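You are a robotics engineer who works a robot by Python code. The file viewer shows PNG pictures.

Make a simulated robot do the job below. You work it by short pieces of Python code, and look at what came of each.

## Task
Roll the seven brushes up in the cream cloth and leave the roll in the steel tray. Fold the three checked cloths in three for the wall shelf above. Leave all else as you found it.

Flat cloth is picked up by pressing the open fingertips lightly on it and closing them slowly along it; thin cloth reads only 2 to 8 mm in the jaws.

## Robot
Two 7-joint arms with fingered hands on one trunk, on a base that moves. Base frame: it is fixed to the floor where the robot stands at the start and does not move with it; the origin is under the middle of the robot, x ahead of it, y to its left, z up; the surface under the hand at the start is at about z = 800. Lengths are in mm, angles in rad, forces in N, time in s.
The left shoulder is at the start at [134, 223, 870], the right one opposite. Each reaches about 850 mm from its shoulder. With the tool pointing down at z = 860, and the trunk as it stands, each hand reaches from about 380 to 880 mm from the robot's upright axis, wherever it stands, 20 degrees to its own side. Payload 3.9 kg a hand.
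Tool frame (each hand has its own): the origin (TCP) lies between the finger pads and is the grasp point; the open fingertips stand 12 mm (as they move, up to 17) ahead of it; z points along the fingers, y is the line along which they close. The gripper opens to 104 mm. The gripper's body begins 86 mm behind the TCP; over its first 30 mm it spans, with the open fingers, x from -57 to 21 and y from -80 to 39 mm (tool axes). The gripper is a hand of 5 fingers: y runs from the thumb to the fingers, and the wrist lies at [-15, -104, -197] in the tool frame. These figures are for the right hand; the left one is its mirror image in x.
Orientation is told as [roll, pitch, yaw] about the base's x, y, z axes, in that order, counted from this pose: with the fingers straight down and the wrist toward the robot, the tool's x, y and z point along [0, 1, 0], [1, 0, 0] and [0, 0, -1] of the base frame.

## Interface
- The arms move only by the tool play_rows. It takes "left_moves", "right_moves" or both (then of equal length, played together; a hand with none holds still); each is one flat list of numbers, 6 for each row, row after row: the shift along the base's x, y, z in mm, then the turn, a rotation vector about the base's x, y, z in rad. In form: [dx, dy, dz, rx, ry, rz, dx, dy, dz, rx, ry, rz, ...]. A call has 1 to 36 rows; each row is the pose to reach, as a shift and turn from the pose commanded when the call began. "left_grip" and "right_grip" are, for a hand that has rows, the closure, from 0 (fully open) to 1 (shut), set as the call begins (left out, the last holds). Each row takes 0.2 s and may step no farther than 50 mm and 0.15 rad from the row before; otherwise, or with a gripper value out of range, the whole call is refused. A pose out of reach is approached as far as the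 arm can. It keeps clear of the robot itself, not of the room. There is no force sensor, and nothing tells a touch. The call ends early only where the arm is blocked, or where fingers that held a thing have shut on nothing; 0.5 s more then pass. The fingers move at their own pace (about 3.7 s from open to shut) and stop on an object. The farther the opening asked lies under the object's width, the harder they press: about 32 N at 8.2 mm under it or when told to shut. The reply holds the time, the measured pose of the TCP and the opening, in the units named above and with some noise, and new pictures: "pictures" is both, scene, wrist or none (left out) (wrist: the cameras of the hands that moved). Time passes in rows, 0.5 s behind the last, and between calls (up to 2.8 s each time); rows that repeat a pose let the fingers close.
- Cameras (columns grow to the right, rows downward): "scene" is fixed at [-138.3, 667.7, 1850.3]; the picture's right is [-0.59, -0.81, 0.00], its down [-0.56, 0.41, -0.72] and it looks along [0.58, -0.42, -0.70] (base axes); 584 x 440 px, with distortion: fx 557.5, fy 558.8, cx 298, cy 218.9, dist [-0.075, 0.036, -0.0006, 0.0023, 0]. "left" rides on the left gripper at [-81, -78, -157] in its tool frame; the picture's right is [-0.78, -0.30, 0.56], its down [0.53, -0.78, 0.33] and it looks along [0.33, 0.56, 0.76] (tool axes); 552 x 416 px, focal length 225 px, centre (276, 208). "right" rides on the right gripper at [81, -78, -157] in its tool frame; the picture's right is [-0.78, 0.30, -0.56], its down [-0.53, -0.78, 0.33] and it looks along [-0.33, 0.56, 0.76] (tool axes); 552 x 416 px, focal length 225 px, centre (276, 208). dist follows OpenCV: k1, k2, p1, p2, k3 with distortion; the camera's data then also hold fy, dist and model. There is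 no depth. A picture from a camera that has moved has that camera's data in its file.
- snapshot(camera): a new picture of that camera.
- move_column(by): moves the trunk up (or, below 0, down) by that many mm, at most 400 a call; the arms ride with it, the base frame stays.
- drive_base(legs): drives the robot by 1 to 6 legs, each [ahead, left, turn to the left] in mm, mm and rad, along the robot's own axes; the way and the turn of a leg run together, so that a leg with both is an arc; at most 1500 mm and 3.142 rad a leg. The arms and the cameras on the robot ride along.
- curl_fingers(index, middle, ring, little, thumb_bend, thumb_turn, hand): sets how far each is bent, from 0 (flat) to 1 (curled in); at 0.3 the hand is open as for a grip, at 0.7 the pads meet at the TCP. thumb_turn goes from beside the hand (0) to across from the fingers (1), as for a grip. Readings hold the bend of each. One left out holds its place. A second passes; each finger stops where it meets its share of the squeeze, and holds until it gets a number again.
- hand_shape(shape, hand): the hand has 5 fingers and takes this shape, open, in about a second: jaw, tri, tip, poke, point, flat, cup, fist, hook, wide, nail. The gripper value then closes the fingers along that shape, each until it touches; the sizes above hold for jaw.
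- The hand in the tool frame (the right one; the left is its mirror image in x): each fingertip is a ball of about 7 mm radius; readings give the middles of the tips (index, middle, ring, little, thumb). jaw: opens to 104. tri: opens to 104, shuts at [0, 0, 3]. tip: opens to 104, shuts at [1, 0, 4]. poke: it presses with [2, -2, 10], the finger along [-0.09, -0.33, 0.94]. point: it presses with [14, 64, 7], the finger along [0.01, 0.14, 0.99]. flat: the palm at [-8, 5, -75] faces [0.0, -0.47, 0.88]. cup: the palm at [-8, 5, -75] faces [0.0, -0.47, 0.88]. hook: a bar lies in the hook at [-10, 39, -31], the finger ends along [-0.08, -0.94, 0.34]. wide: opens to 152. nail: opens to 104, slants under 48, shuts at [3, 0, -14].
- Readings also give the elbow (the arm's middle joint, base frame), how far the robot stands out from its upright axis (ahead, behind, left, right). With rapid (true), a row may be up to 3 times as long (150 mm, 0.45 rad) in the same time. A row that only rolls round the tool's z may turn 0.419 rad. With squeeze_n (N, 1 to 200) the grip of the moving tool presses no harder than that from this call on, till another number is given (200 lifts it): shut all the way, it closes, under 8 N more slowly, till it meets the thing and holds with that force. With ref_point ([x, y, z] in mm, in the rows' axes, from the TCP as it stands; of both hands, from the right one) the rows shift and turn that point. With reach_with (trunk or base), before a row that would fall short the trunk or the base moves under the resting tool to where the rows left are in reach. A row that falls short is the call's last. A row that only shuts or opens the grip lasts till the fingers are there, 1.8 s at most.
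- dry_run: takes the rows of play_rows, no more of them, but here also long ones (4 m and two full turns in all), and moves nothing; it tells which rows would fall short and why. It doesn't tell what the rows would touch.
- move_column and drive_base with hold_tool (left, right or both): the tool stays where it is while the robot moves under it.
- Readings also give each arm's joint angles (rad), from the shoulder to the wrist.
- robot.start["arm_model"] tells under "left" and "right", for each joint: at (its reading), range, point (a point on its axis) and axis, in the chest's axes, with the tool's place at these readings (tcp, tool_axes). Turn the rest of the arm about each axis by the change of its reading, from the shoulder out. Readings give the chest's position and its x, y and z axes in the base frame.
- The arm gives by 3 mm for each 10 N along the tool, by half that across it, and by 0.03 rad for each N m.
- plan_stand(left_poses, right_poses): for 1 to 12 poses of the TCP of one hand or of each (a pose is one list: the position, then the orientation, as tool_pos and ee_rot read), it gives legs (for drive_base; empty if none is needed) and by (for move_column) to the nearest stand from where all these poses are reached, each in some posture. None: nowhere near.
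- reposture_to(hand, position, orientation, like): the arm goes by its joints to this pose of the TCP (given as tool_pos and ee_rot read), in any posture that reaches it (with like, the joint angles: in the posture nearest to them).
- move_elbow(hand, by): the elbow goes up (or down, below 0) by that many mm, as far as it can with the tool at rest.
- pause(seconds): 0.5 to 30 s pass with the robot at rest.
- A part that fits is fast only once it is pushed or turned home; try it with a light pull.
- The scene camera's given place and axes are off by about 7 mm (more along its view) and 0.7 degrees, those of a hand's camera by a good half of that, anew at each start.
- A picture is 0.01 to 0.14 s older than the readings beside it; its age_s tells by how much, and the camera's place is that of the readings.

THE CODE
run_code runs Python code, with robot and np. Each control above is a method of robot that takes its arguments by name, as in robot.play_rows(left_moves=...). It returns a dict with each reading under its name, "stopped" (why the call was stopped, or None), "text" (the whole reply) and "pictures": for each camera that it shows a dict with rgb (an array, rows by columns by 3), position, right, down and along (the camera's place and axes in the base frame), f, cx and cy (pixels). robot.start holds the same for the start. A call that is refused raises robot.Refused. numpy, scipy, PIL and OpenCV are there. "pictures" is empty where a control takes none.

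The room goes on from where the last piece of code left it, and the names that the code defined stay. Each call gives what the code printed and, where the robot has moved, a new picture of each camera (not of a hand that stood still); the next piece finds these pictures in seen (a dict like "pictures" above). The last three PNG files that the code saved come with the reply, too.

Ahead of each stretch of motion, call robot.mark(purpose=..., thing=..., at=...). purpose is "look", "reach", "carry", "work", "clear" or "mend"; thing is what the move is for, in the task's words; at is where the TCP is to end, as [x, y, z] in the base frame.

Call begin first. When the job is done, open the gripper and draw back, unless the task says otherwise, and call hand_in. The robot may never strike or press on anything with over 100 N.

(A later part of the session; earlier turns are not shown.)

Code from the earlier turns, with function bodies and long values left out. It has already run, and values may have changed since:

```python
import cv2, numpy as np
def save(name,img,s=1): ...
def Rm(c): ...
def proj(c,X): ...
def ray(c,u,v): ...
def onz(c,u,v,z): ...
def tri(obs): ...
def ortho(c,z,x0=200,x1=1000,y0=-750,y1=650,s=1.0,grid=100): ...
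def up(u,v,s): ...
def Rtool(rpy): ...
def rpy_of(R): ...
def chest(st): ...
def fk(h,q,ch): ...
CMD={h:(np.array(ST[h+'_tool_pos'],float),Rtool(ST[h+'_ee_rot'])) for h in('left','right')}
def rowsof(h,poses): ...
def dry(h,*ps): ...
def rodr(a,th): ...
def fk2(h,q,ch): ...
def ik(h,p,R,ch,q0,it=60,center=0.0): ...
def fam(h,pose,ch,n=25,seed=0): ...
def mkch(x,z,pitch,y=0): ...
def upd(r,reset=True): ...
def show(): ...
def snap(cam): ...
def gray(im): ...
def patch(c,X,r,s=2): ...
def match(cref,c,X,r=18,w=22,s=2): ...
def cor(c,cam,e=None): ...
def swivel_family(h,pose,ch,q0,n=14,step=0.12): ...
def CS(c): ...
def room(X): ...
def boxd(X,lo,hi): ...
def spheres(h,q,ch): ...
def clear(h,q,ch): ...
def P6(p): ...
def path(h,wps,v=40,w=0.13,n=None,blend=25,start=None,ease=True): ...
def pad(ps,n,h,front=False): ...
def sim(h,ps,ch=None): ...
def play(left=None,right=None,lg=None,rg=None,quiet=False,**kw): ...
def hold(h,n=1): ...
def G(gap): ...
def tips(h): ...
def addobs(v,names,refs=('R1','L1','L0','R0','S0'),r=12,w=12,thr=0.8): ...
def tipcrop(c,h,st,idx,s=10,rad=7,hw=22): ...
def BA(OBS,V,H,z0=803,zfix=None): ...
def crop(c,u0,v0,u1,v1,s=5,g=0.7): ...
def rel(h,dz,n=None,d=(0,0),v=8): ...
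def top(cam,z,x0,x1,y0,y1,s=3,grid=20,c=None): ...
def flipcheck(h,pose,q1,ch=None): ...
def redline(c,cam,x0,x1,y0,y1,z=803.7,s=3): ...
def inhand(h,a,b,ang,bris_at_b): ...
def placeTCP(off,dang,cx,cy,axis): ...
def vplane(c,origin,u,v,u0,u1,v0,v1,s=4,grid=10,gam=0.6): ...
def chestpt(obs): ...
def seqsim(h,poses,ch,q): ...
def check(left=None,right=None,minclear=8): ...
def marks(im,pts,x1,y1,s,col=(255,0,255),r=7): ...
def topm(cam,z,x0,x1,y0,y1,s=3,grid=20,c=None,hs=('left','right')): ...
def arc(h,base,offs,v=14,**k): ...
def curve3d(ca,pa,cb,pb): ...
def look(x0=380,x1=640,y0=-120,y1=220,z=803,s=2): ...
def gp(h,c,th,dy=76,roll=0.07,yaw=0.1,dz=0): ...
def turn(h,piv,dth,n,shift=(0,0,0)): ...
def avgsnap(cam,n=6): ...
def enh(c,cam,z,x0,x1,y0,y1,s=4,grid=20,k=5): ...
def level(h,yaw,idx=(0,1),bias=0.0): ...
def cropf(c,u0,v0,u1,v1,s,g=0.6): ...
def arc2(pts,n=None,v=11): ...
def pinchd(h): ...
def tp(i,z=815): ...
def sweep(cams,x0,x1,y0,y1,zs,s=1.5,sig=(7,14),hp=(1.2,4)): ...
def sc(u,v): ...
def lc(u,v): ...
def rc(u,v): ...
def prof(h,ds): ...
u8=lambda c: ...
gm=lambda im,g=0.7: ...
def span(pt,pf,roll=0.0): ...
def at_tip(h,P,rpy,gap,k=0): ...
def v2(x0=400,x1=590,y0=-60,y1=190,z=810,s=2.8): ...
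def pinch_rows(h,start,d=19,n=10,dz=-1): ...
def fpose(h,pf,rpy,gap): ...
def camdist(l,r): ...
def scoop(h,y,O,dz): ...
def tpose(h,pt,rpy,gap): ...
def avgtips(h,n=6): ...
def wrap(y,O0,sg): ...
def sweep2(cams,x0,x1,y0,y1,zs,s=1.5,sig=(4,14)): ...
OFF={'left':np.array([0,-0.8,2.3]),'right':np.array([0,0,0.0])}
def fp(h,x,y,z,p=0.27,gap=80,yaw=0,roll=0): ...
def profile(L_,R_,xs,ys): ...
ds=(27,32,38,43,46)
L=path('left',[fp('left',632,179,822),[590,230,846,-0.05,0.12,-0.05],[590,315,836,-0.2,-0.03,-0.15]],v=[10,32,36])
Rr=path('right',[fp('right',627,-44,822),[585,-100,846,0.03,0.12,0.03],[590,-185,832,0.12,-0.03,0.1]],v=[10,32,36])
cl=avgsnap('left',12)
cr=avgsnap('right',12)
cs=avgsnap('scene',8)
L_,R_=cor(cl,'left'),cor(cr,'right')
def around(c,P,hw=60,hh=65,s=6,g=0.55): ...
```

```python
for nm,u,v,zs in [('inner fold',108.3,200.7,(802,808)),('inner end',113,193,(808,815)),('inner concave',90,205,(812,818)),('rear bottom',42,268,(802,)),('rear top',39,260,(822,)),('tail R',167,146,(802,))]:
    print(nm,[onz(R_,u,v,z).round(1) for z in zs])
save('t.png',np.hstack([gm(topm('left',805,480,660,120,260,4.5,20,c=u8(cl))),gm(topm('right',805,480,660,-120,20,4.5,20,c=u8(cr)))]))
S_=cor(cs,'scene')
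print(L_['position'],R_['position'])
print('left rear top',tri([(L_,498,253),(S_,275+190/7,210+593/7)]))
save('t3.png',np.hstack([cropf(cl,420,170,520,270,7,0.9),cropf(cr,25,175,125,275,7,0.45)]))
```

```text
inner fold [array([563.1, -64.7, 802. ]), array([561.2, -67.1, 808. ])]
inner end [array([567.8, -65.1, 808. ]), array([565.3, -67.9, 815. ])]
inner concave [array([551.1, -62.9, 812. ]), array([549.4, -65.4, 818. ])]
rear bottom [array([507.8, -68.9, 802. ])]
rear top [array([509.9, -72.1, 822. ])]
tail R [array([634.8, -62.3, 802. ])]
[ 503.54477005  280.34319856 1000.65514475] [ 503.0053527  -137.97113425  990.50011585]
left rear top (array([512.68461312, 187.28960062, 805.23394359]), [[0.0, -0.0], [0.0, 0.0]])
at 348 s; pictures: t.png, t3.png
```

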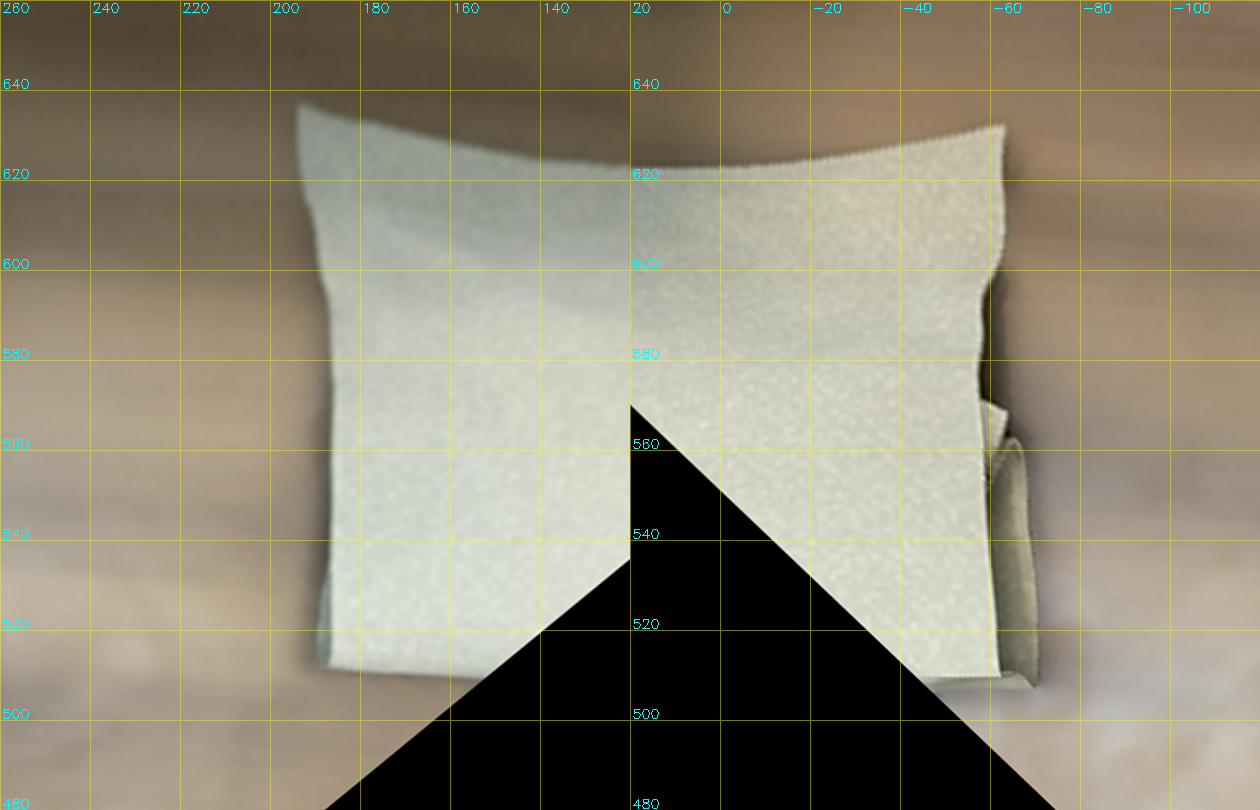

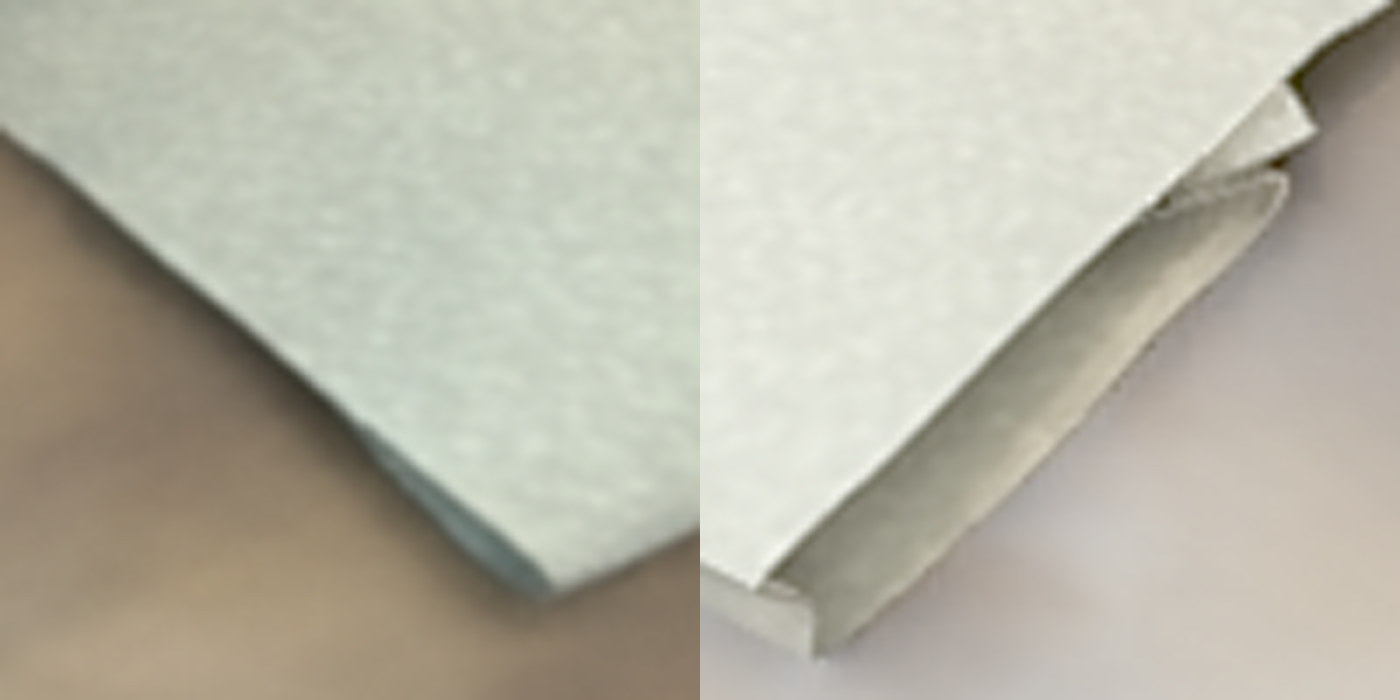

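```python
def tp(h,x,y,z,p=-0.028,gap=30,yaw=0,roll=None):
    roll=(-0.02 if h=='left' else 0.02) if roll is None else roll
    a,R=tpose(h,[x,y,z],[roll,p,yaw],gap);return (a+OFF[h],R)
wl=[tp('left',584,215,838),tp('left',582,177,828),tp('left',582,175,816),tp('left',582,175,805.8)]
wr=[tp('right',582,-85,838),tp('right',580,-46,828),tp('right',580,-44,816),tp('right',580,-44,805.8)]
L=path('left',wl,v=[24,14,6,4],n=13);Rr=path('right',wr,v=[24,14,6,4],n=13)
print(camdist(L,Rr))
if check(L,Rr):
    robot.mark(purpose='mend',thing='cream cloth',at=wl[-1][0].round().tolist())
    play(L,Rr,lg=G(30),rg=G(30))
    print(tips('left').round(1),tips('right').round(1))
    cl,cr,cs=v2(480,680,-110,240,806,2.2)
```

```text
62.68924125386797
left 13 {'clear': (46, 'table', 'knuck'), 'err': np.float64(0.3), 'margin': np.float64(0.73), 'q': [1.42, 0.33, -1.78, 1.33, 0.76, -0.98, 1.34], 'el': [330.0, 430.0, 1098.0]}
right 13 {'clear': (44, 'table', 'knuck'), 'err': np.float64(0.3), 'margin': np.float64(0.67), 'q': [0.71, 0.34, -0.58, 1.47, 0.3, -1.28, 0.54], 'el': [235.0, -204.0, 929.0]}
['every row is in reach']
t 350.3 stopped None base [-0.9, 116.4, 0.011] chest [-15.8, 116.4, 1168.4] pitch 0.048 trav [-279.0, 112.0]
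  left [604.4, 173.9, 813.2] [-0.021, -0.03, 0.0] gap 30.4 jaw q [1.42, 0.33, -1.78, 1.33, 0.76, -0.98, 1.35] el [329.0, 430.0, 1097.0]
  right [602.1, -43.6, 812.5] [0.021, -0.033, 0.002] gap 30.7 jaw q [0.72, 0.35, -0.59, 1.48, 0.3, -1.27, 0.55] el [233.0, -205.0, 929.0]
[[626.8 167.5 810.5]
 [626.8 184.8 809.3]
 [627.5 201.4 812.8]
 [628.8 217.1 825.3]
 [581.4 174.4 809.6]] [[623.9 -37.4 809.9]
 [623.1 -54.3 808.7]
 [623.6 -71.3 812.8]
 [626.8 -86.8 823.9]
 [580.3 -43.4 808.8]]
at 350 s; pictures: scene, right, left, t.png, t3.png, s.png
```

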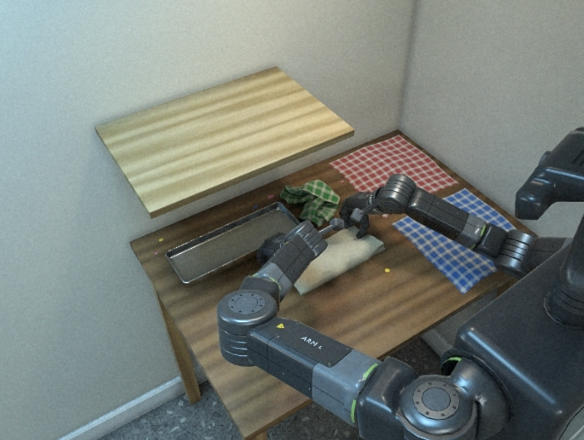

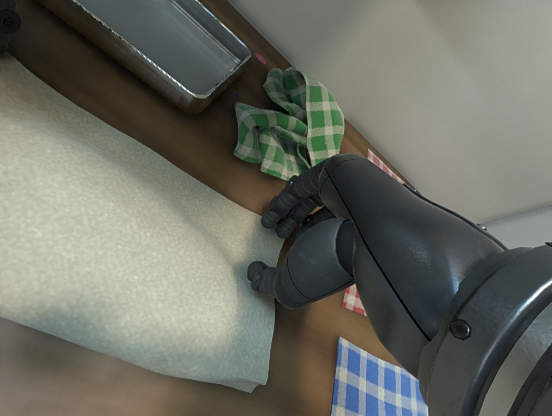

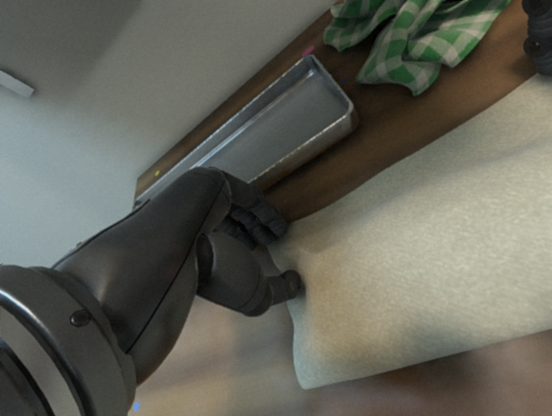

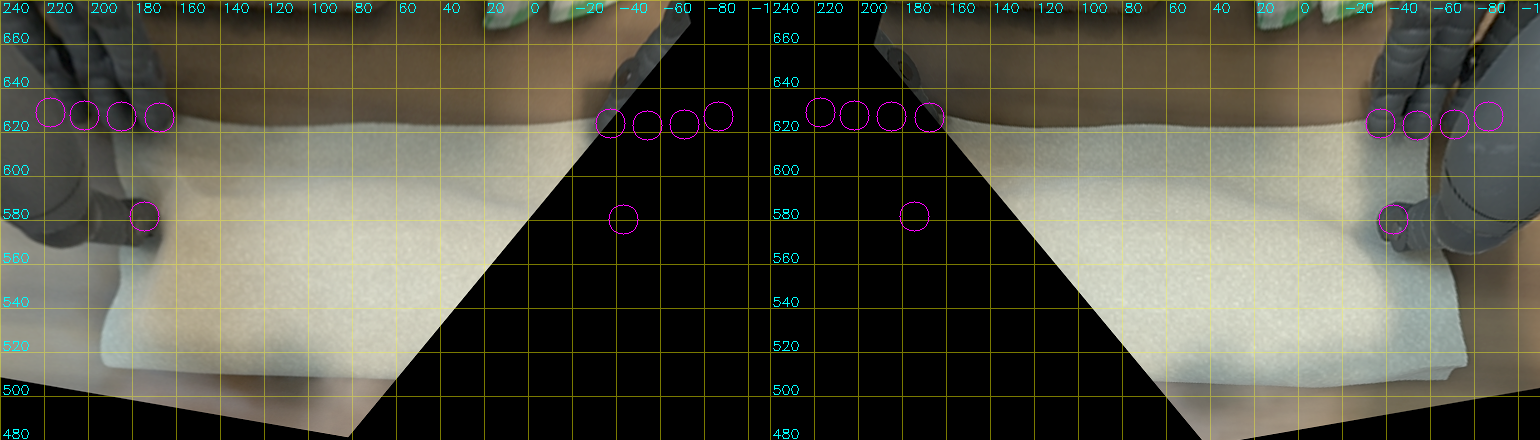

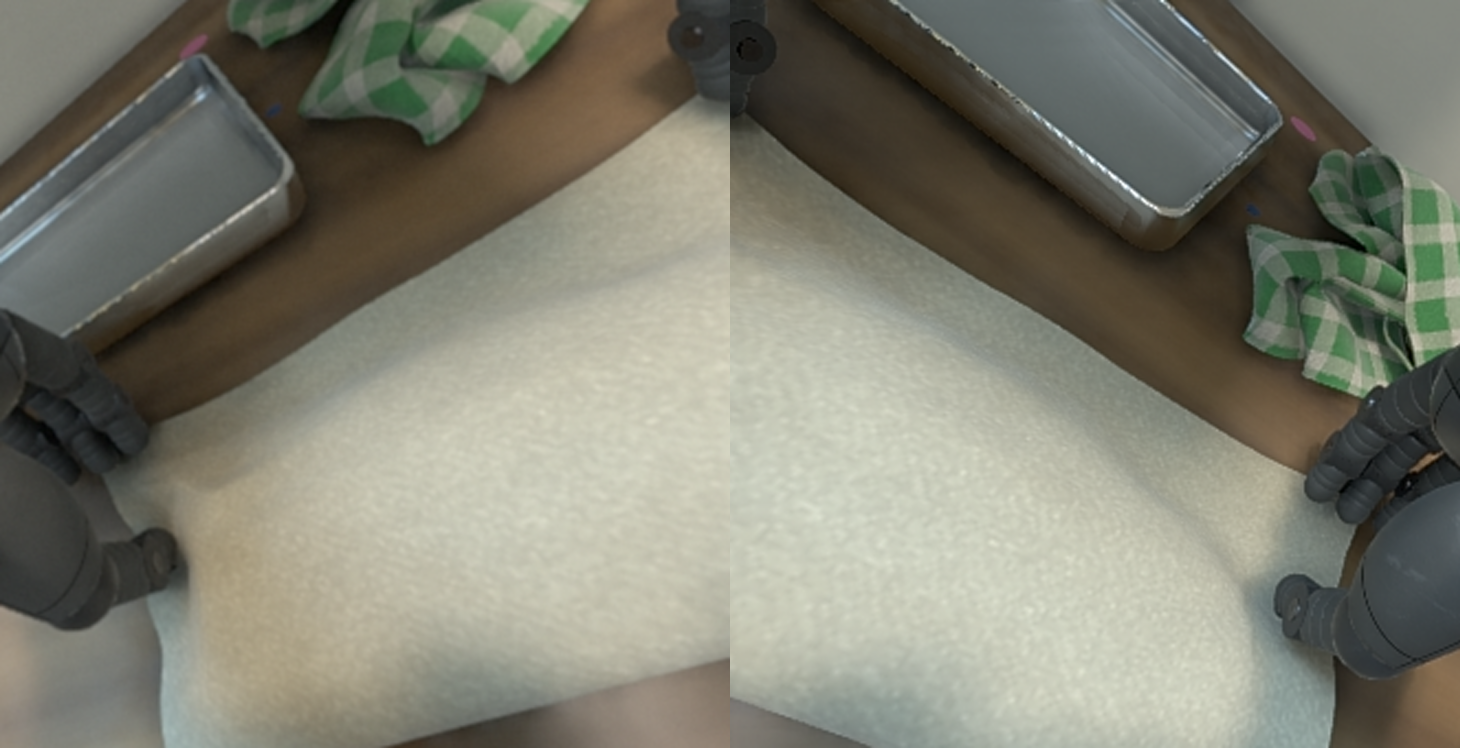

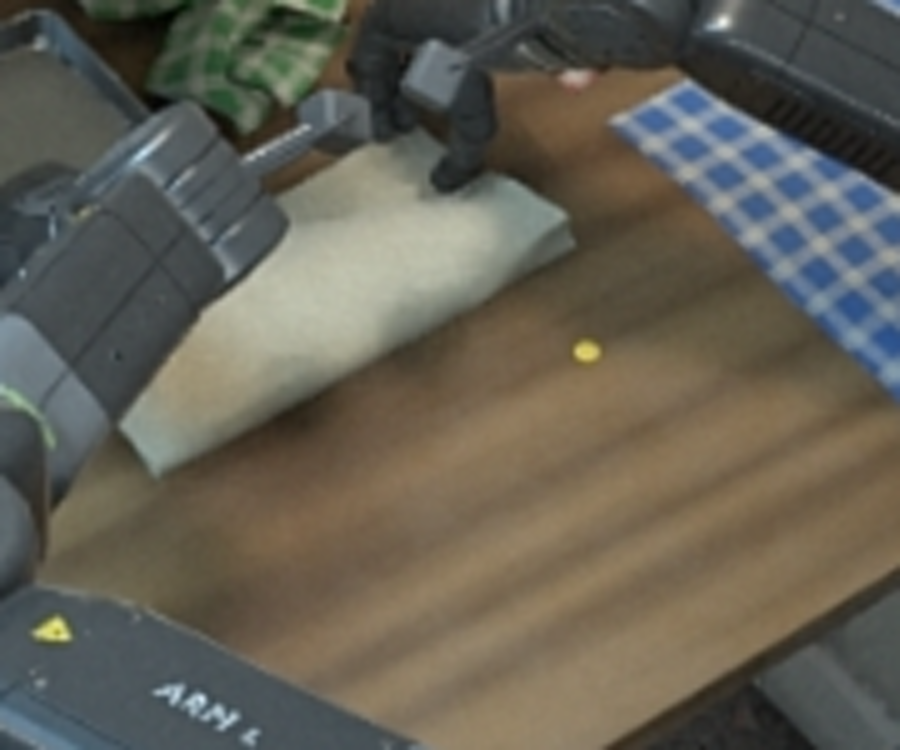

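```python
a=tp('left',582,175,806.0,p=0.01,roll=0.01);b=tp('right',580,-44,805.7,p=-0.005,roll=-0.01)
play([a],[b],quiet=True)
print(tips('left').round(1)[[0,1,4]],tips('right').round(1)[[0,1,4]])
play(pinch_rows('left',CMD['left'],14,7,0.8),pinch_rows('right',CMD['right'],14,7,0.8),lg=1,rg=1,squeeze_n=13)
print(pinchd('left'),pinchd('right'))
cl,cr,cs=v2(480,680,-110,240,806,2.2)
```

```text
[[627.6 167.5 808.7]
 [627.5 184.8 808. ]
 [582.2 174.3 809.7]] [[624.6 -37.  809. ]
 [623.8 -53.9 808.2]
 [581.  -43.  809.1]]
t 353.0 stopped None base [-0.8, 116.4, 0.011] chest [-15.6, 116.4, 1168.2] pitch 0.048 trav [-279.0, 112.0]
  left [591.7, 173.5, 813.6] [0.004, 0.004, 0.0] gap 0.0 jaw q [1.43, 0.33, -1.78, 1.36, 0.79, -1.04, 1.34] el [330.0, 430.0, 1099.0]
  right [590.0, -43.1, 812.9] [-0.01, -0.01, 0.002] gap 0.0 jaw q [0.71, 0.35, -0.6, 1.52, 0.29, -1.33, 0.56] el [231.0, -206.0, 927.0]
[14.8 15.7] [14.1 14. ]
at 353 s; pictures: scene, right, left, t.png, t3.png, s.png
```

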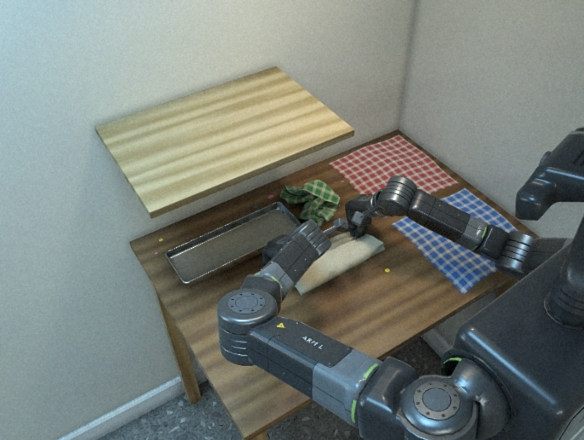

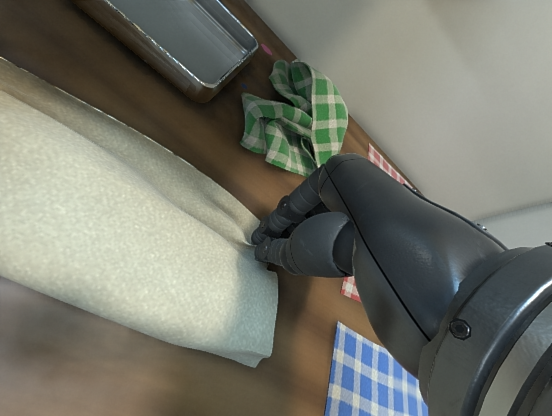

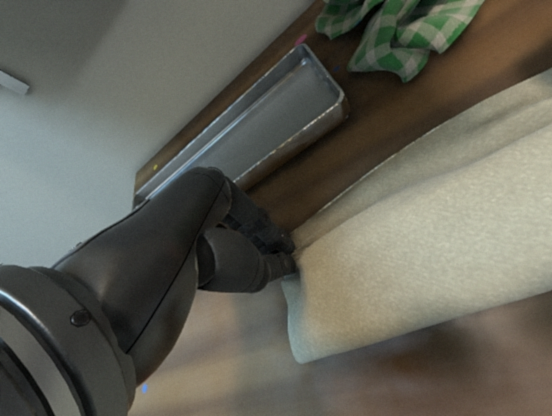

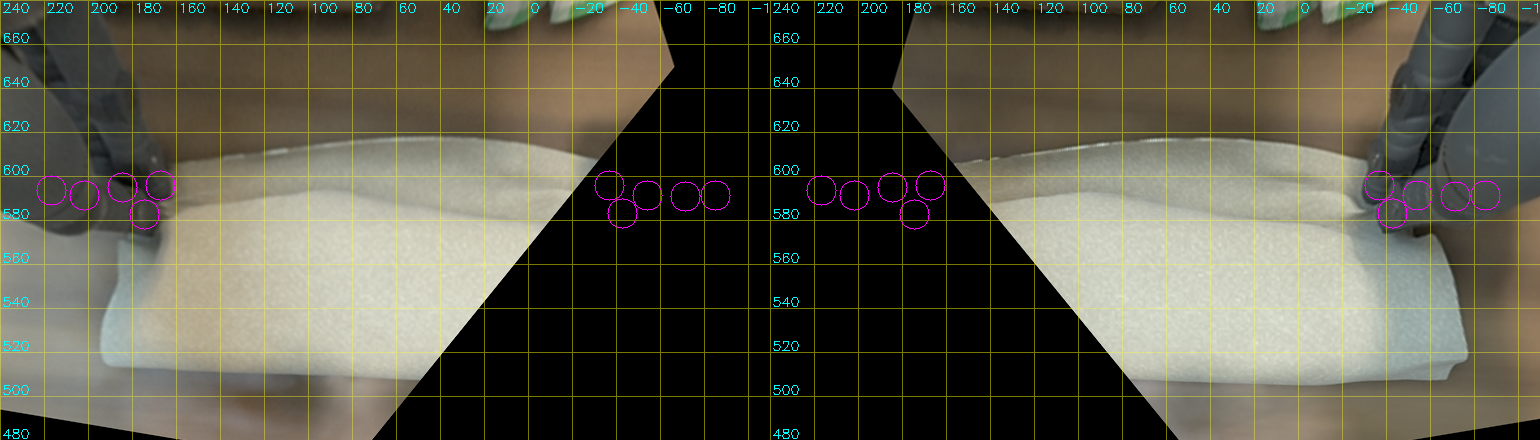

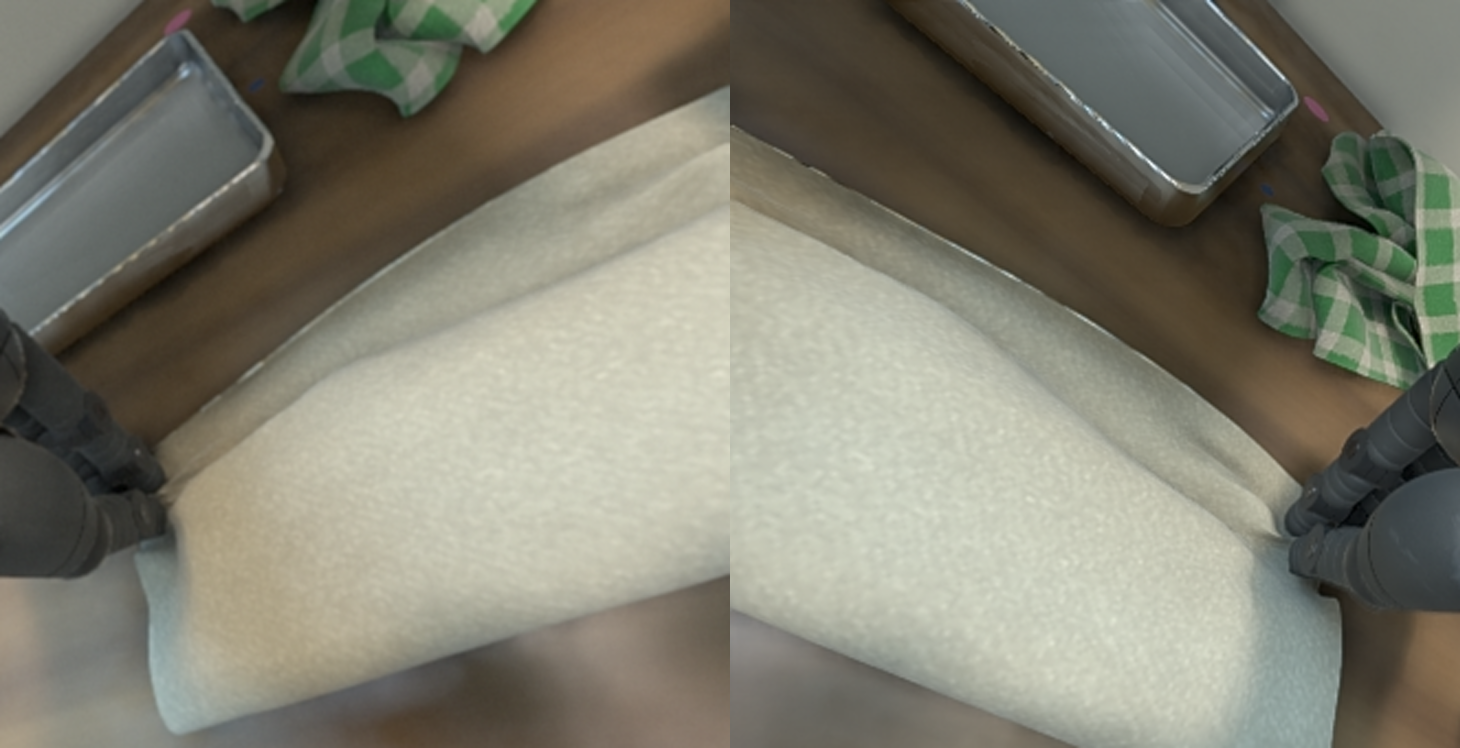

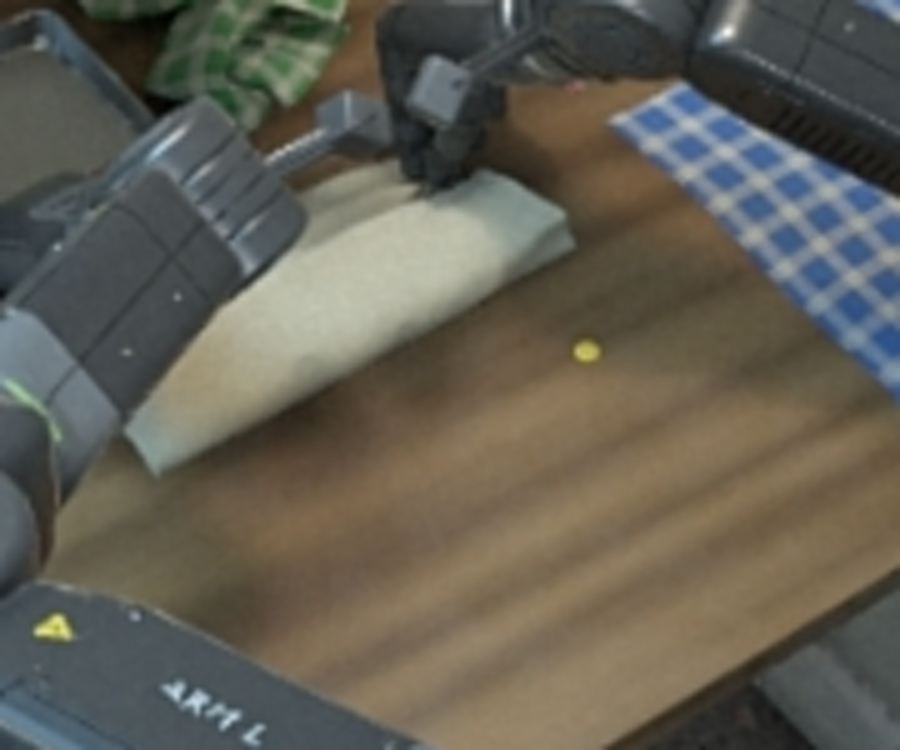

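```python
arc=[(590,822,0.0),(585,840,0.02),(573,862,0.06),(553,884,0.13),(528,899,0.21),(500,903,0.3)]
L=path('left',[[x,175,z+2.3,0,p,0] for x,z,p in arc],v=12,w=0.07,n=13)
Rr=path('right',[[x,-44,z,0,p,0] for x,z,p in arc],v=12,w=0.07,n=13)
if check(L,Rr):
    robot.mark(purpose='mend',thing='cream cloth',at=[500,175,903])
    play(L,Rr)
print(pinchd('left'),pinchd('right'))
cl,cr,cs=v2(460,660,-110,240,812,2.2)
```

```text
left 13 {'clear': (53, 'table', 'knuck'), 'err': np.float64(0.4), 'margin': np.float64(0.66), 'q': [1.6, 0.43, -1.66, 1.62, 1.22, -1.34, 1.23], 'el': [325.0, 460.0, 1156.0]}
right 13 {'clear': (51, 'table', 'knuck'), 'err': np.float64(0.4), 'margin': np.float64(0.08), 'q': [0.83, 0.36, -0.52, 1.74, 0.54, -1.93, 0.59], 'el': [257.0, -212.0, 955.0]}
['every row is in reach']
t 356.6 stopped None base [-0.9, 116.4, 0.011] chest [-14.3, 116.3, 1168.2] pitch 0.049 trav [-279.0, 112.0]
  left [499.8, 174.5, 903.1] [0.0, 0.298, 0.0] gap 0.0 jaw q [1.6, 0.43, -1.68, 1.63, 1.21, -1.34, 1.25] el [326.0, 461.0, 1154.0]
  right [499.9, -43.6, 902.5] [-0.002, 0.299, 0.0] gap 0.0 jaw q [0.83, 0.39, -0.55, 1.75, 0.57, -1.91, 0.62] el [256.0, -219.0, 958.0]
[14.8 16.7] [12.1 12.1]
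at 357 s; pictures: scene, right, left, t.png, t3.png, s.png
```

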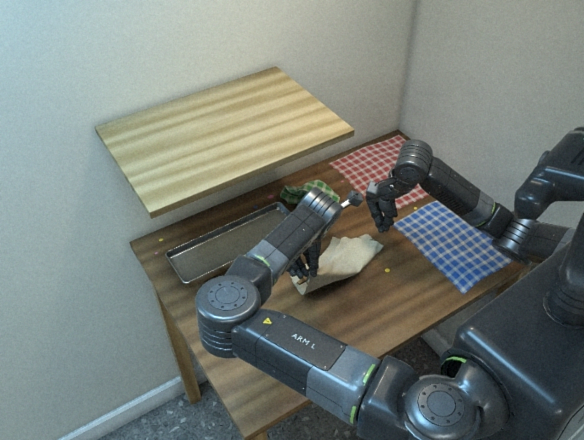

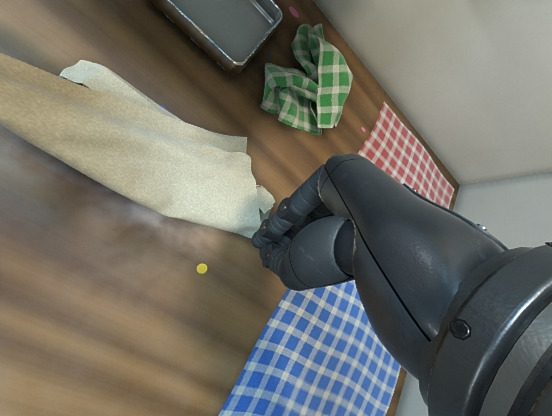

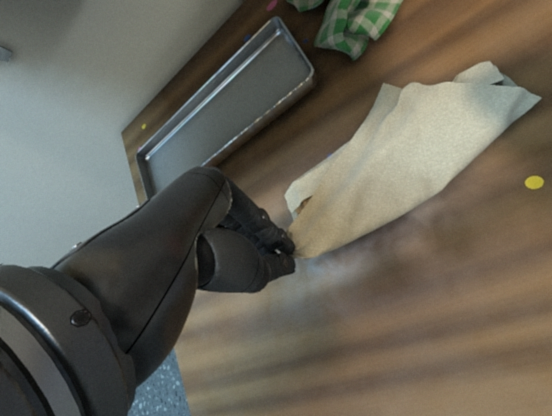

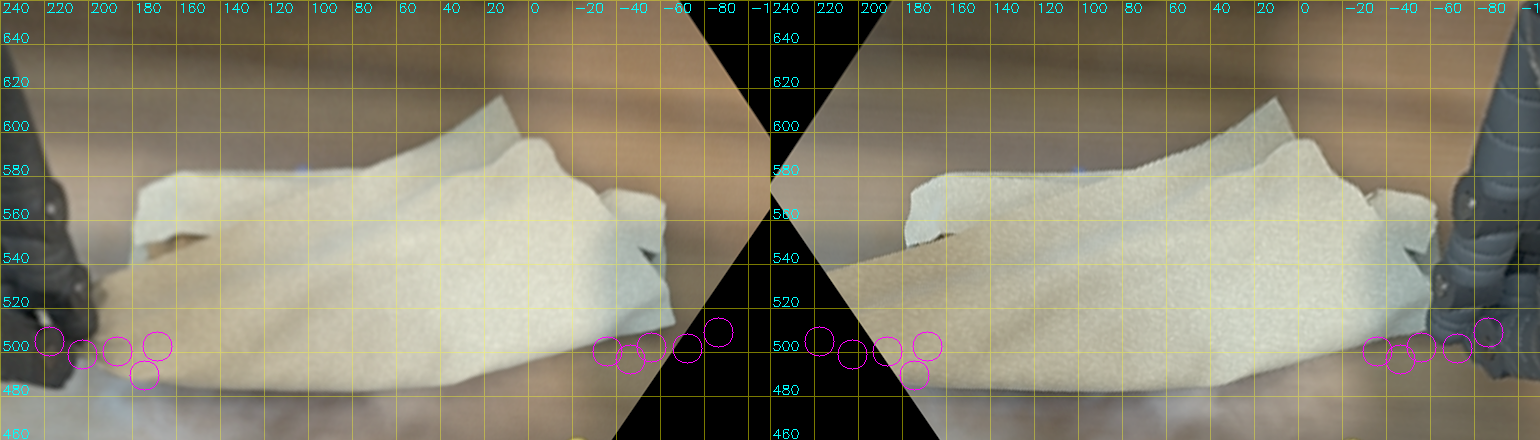

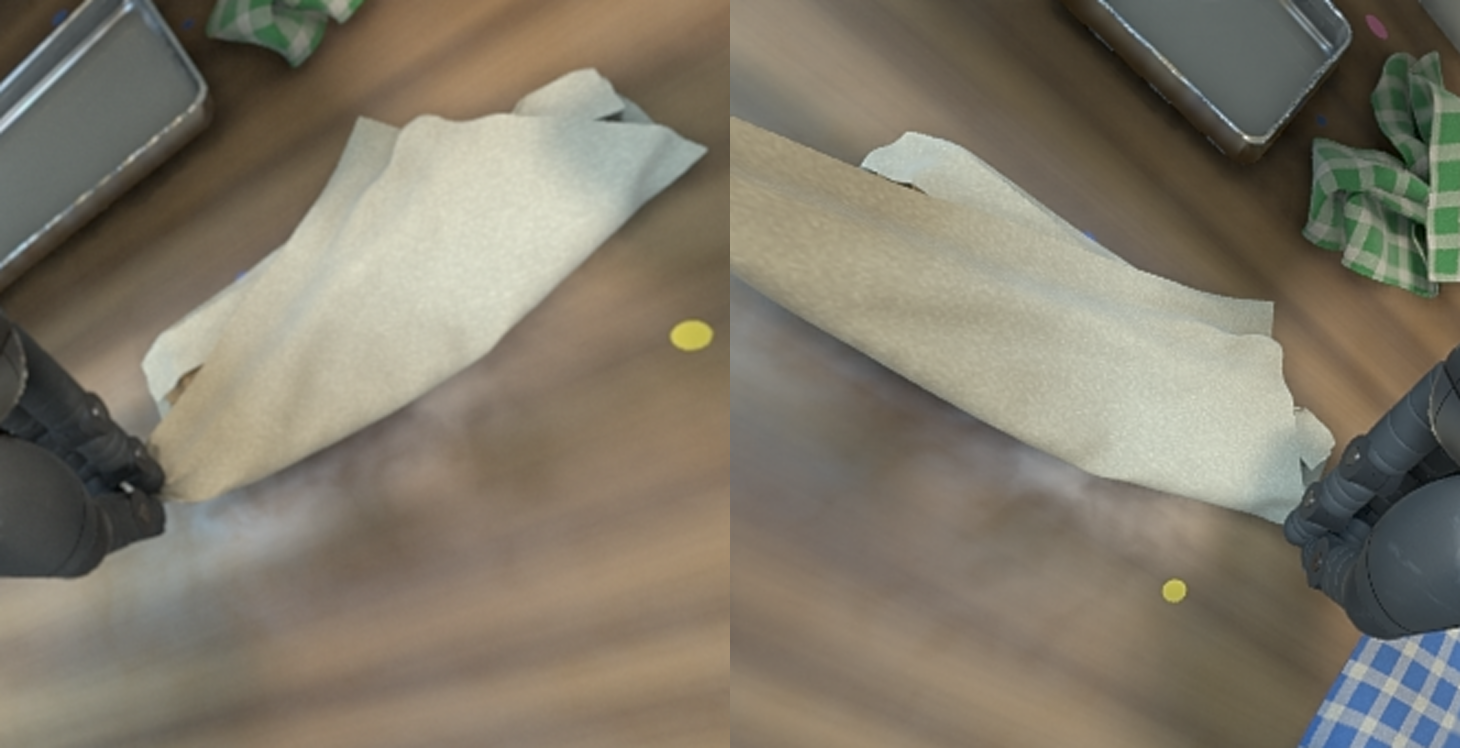

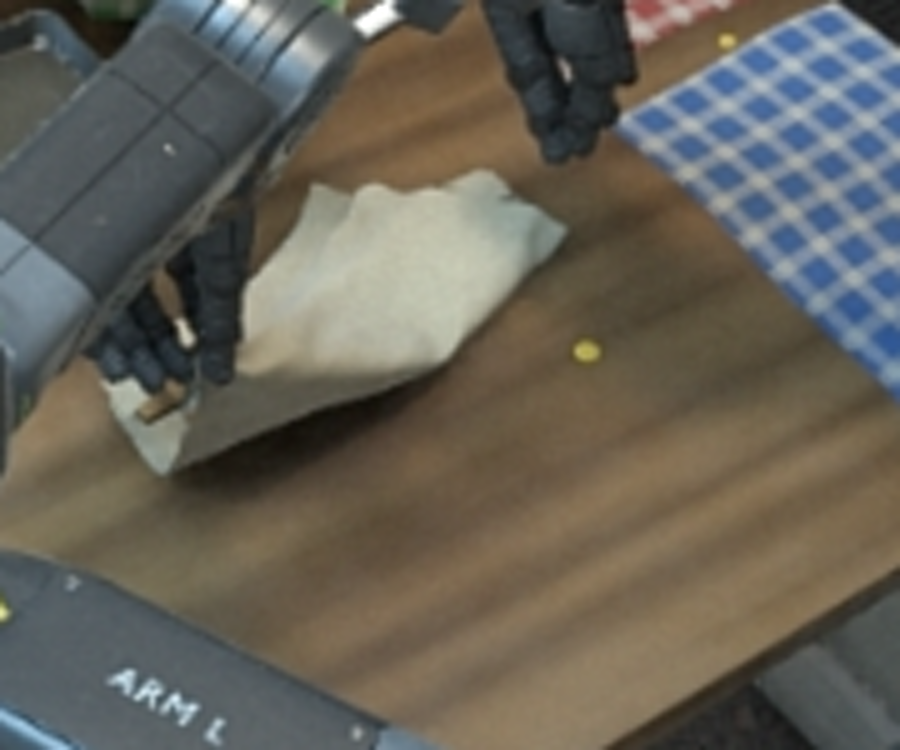

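```python
arc=[(470,897,0.15),(440,876,-0.02),(420,850,-0.15),(411,826,-0.25)]
L=path('left',[[x,177,z+2.3,0,p,0] for x,z,p in arc],v=20,w=0.1)
Rr=path('right',[[540,-50,895,0,0.1,0],[575,-55,872,0,-0.03,0]],v=14,w=0.07,n=len(L))
print(camdist(L,Rr))
if check(L,Rr):
    robot.mark(purpose='mend',thing='cream cloth',at=[411,177,826])
    play(L,Rr,rg=G(20))
print(pinchd('left'),pinchd('right'))
cl,cr,cs=v2(380,640,-110,240,812,2.2)
save('s.png',cropf(cs,275,215,415,335,7,0.8))
```

```text
61.568451191320555
left 8 {'clear': (63, 'table', 'knuck'), 'err': np.float64(0.0), 'margin': np.float64(0.33), 'q': [1.4, 0.47, -1.99, 2.18, 0.24, -1.57, 1.95], 'el': [312.0, 475.0, 1091.0]}
right 8 {'clear': (70, 'table', 'elbow'), 'err': np.float64(0.2), 'margin': np.float64(0.13), 'q': [0.76, 0.43, -0.58, 1.69, 0.37, -1.48, 0.59], 'el': [238.0, -230.0, 943.0]}
['every row is in reach']
t 359.5 stopped None base [-0.9, 116.4, 0.011] chest [-15.1, 116.3, 1169.1] pitch 0.048 trav [-279.0, 112.0]
  left [411.2, 177.5, 826.9] [-0.002, -0.248, 0.002] gap 0.0 jaw q [1.4, 0.47, -2.0, 2.17, 0.23, -1.56, 1.96] el [311.0, 474.0, 1089.0]
  right [575.0, -55.2, 871.9] [-0.003, -0.03, 0.004] gap 20.2 jaw q [0.75, 0.43, -0.58, 1.68, 0.36, -1.47, 0.58] el [235.0, -229.0, 943.0]
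[14.8 16.7] [35.3 35.9]
at 359 s; pictures: scene, right, left, t.png, t3.png, s.png
```

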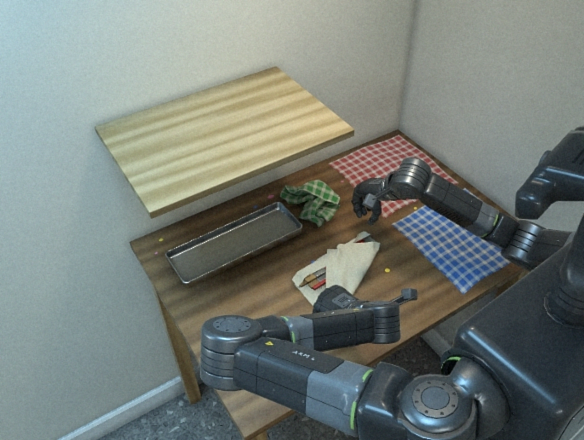

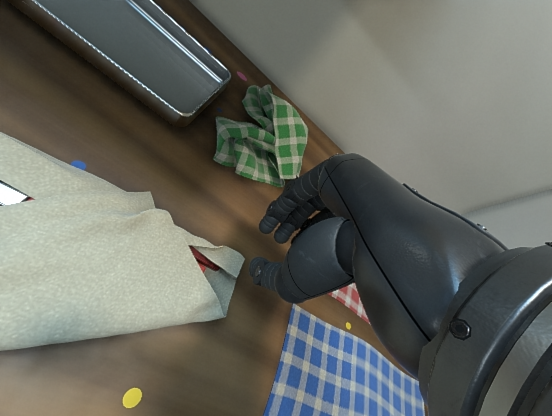

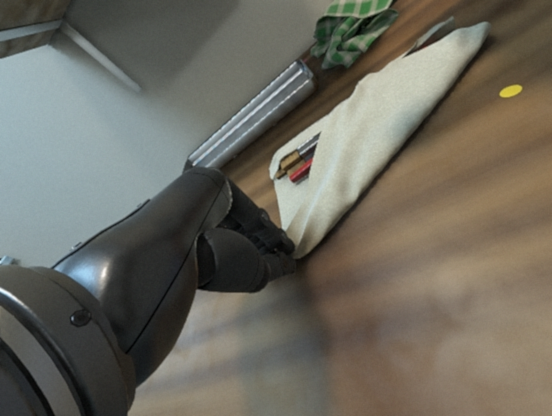

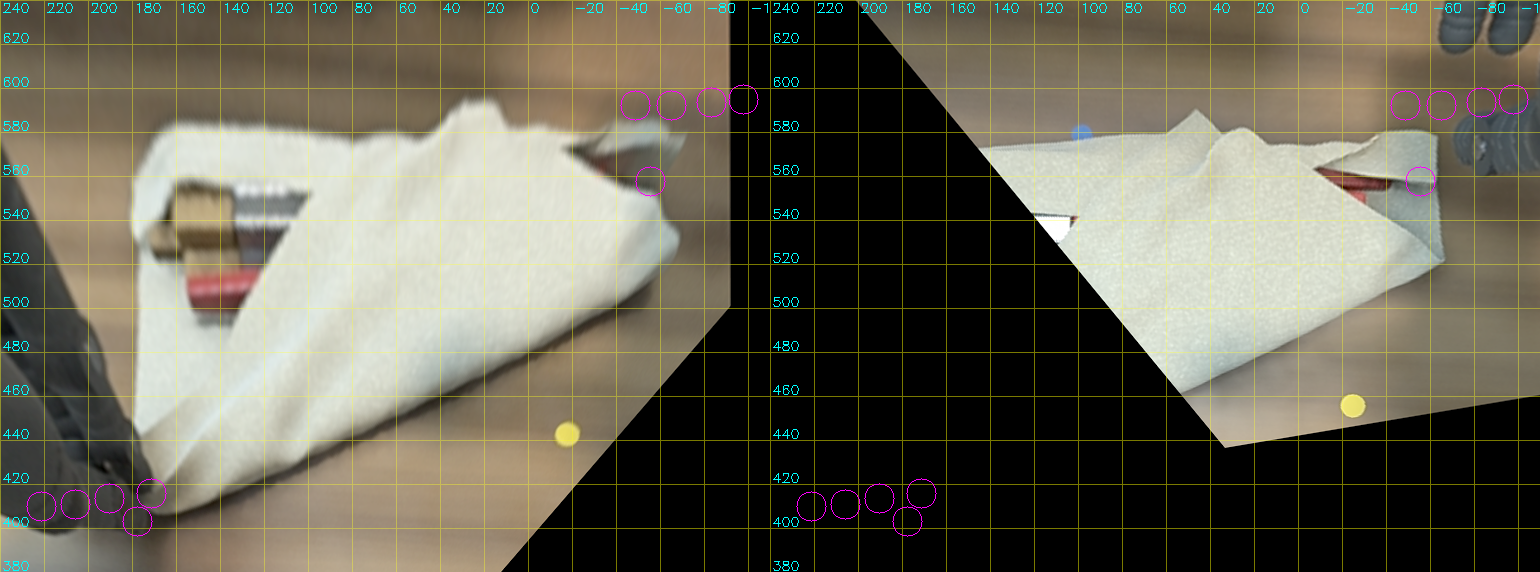

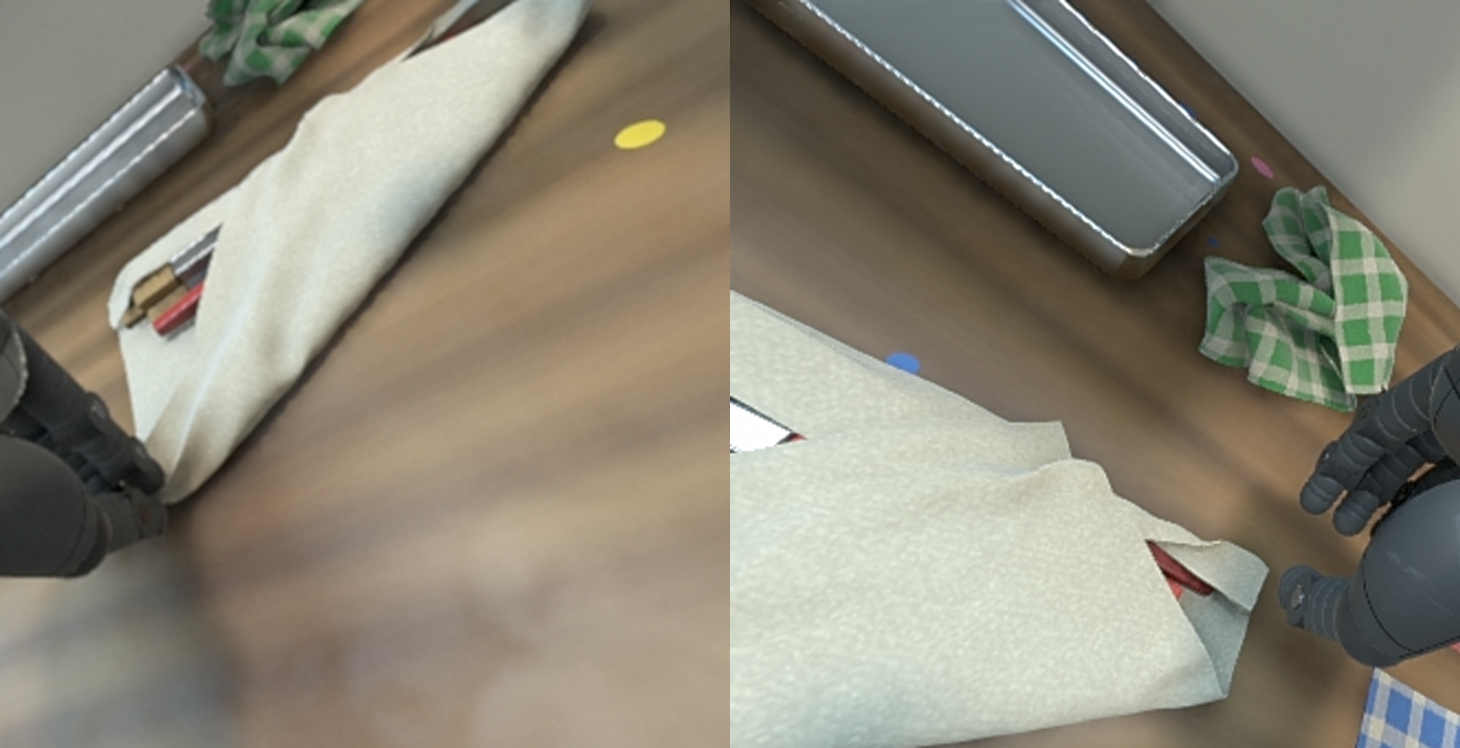

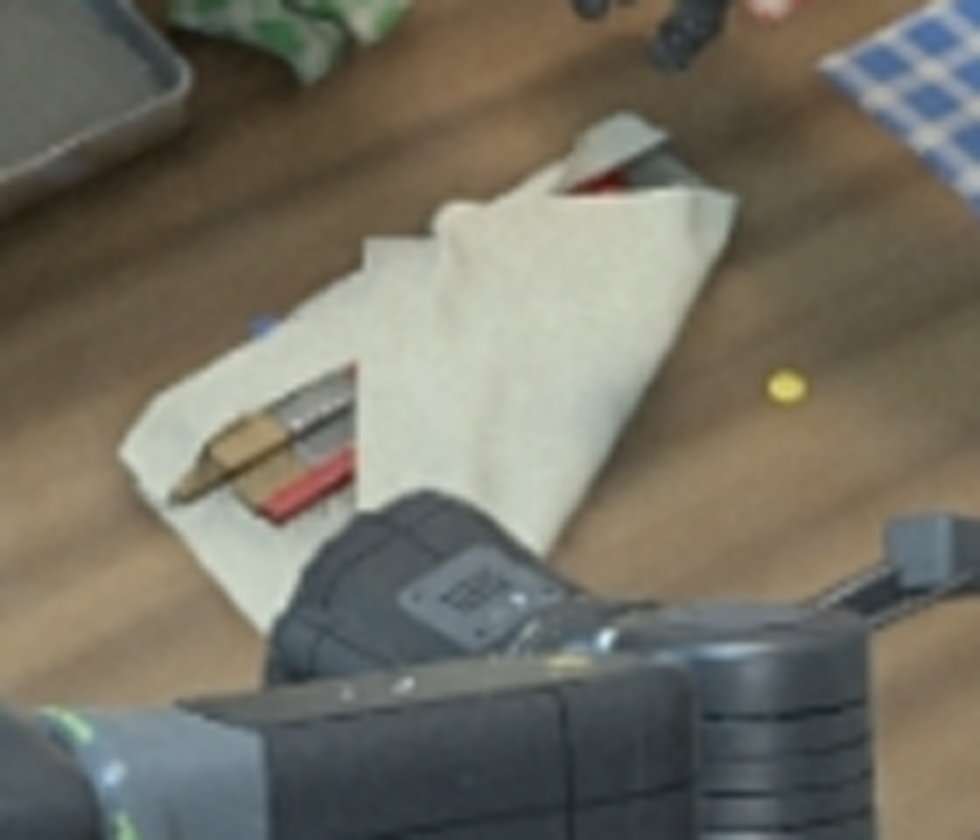

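```python
cl=avgsnap('left',10);cr=avgsnap('right',10);cs=avgsnap('scene',10);L_,R_,S_=cor(cl,'left'),cor(cr,'right'),cor(cs,'scene')
print('corner',tri([(R_,150.5,191.5),(S_,275+366/7,215+239/7)]))
print('ridge',tri([(R_,157,209),(S_,275+455/7,215+203/7),(L_,371,73)]))
print('rear right',tri([(R_,225,317),(S_,275+738/7,215+200/7)]))
save('t.png',cropf(cr,90,170,260,330,6,0.9))
save('t3.png',cropf(cl,330,10,500,130,6,1.0))
for yaw in (0.6,0.9,1.15):
    print(yaw,sim('right',path('right',[[575,25,850,0,-0.03,yaw],[575,25,825,0,-0.03,yaw],[500,-10,900,0,-0.03,yaw*.7],[415,-40,830,0,-0.2,yaw*.4]])))
```

```text
corner (array([595.5337822 ,  47.08150684, 799.3437543 ]), [[-0.3, 0.7], [-0.2, -0.2]])
ridge (array([571.34210003,  25.82351135, 824.23032236]), [[4.9, 6.0], [0.1, 0.2], [-6.2, 2.0]])
rear right (array([521.71348575, -66.86384854, 809.90034461]), [[-0.2, -0.3], [0.2, 0.0]])
0.6 {'clear': (33, 'side', 'elbow'), 'err': np.float64(0.1), 'margin': np.float64(0.24), 'q': [0.22, 0.68, -0.56, 2.28, 0.22, -1.25, 0.64], 'el': [91.0, -305.0, 909.0]}
0.9 {'clear': (23, 'side', 'elbow'), 'err': np.float64(0.1), 'margin': np.float64(0.26), 'q': [0.21, 0.72, -0.52, 2.26, 0.35, -1.16, 0.52], 'el': [88.0, -315.0, 916.0]}
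1.15 {'clear': (15, 'side', 'elbow'), 'err': np.float64(0.1), 'margin': np.float64(0.28), 'q': [0.21, 0.75, -0.5, 2.23, 0.47, -1.09, 0.4], 'el': [87.0, -322.0, 923.0]}
at 359 s; pictures: t.png, t3.png
```

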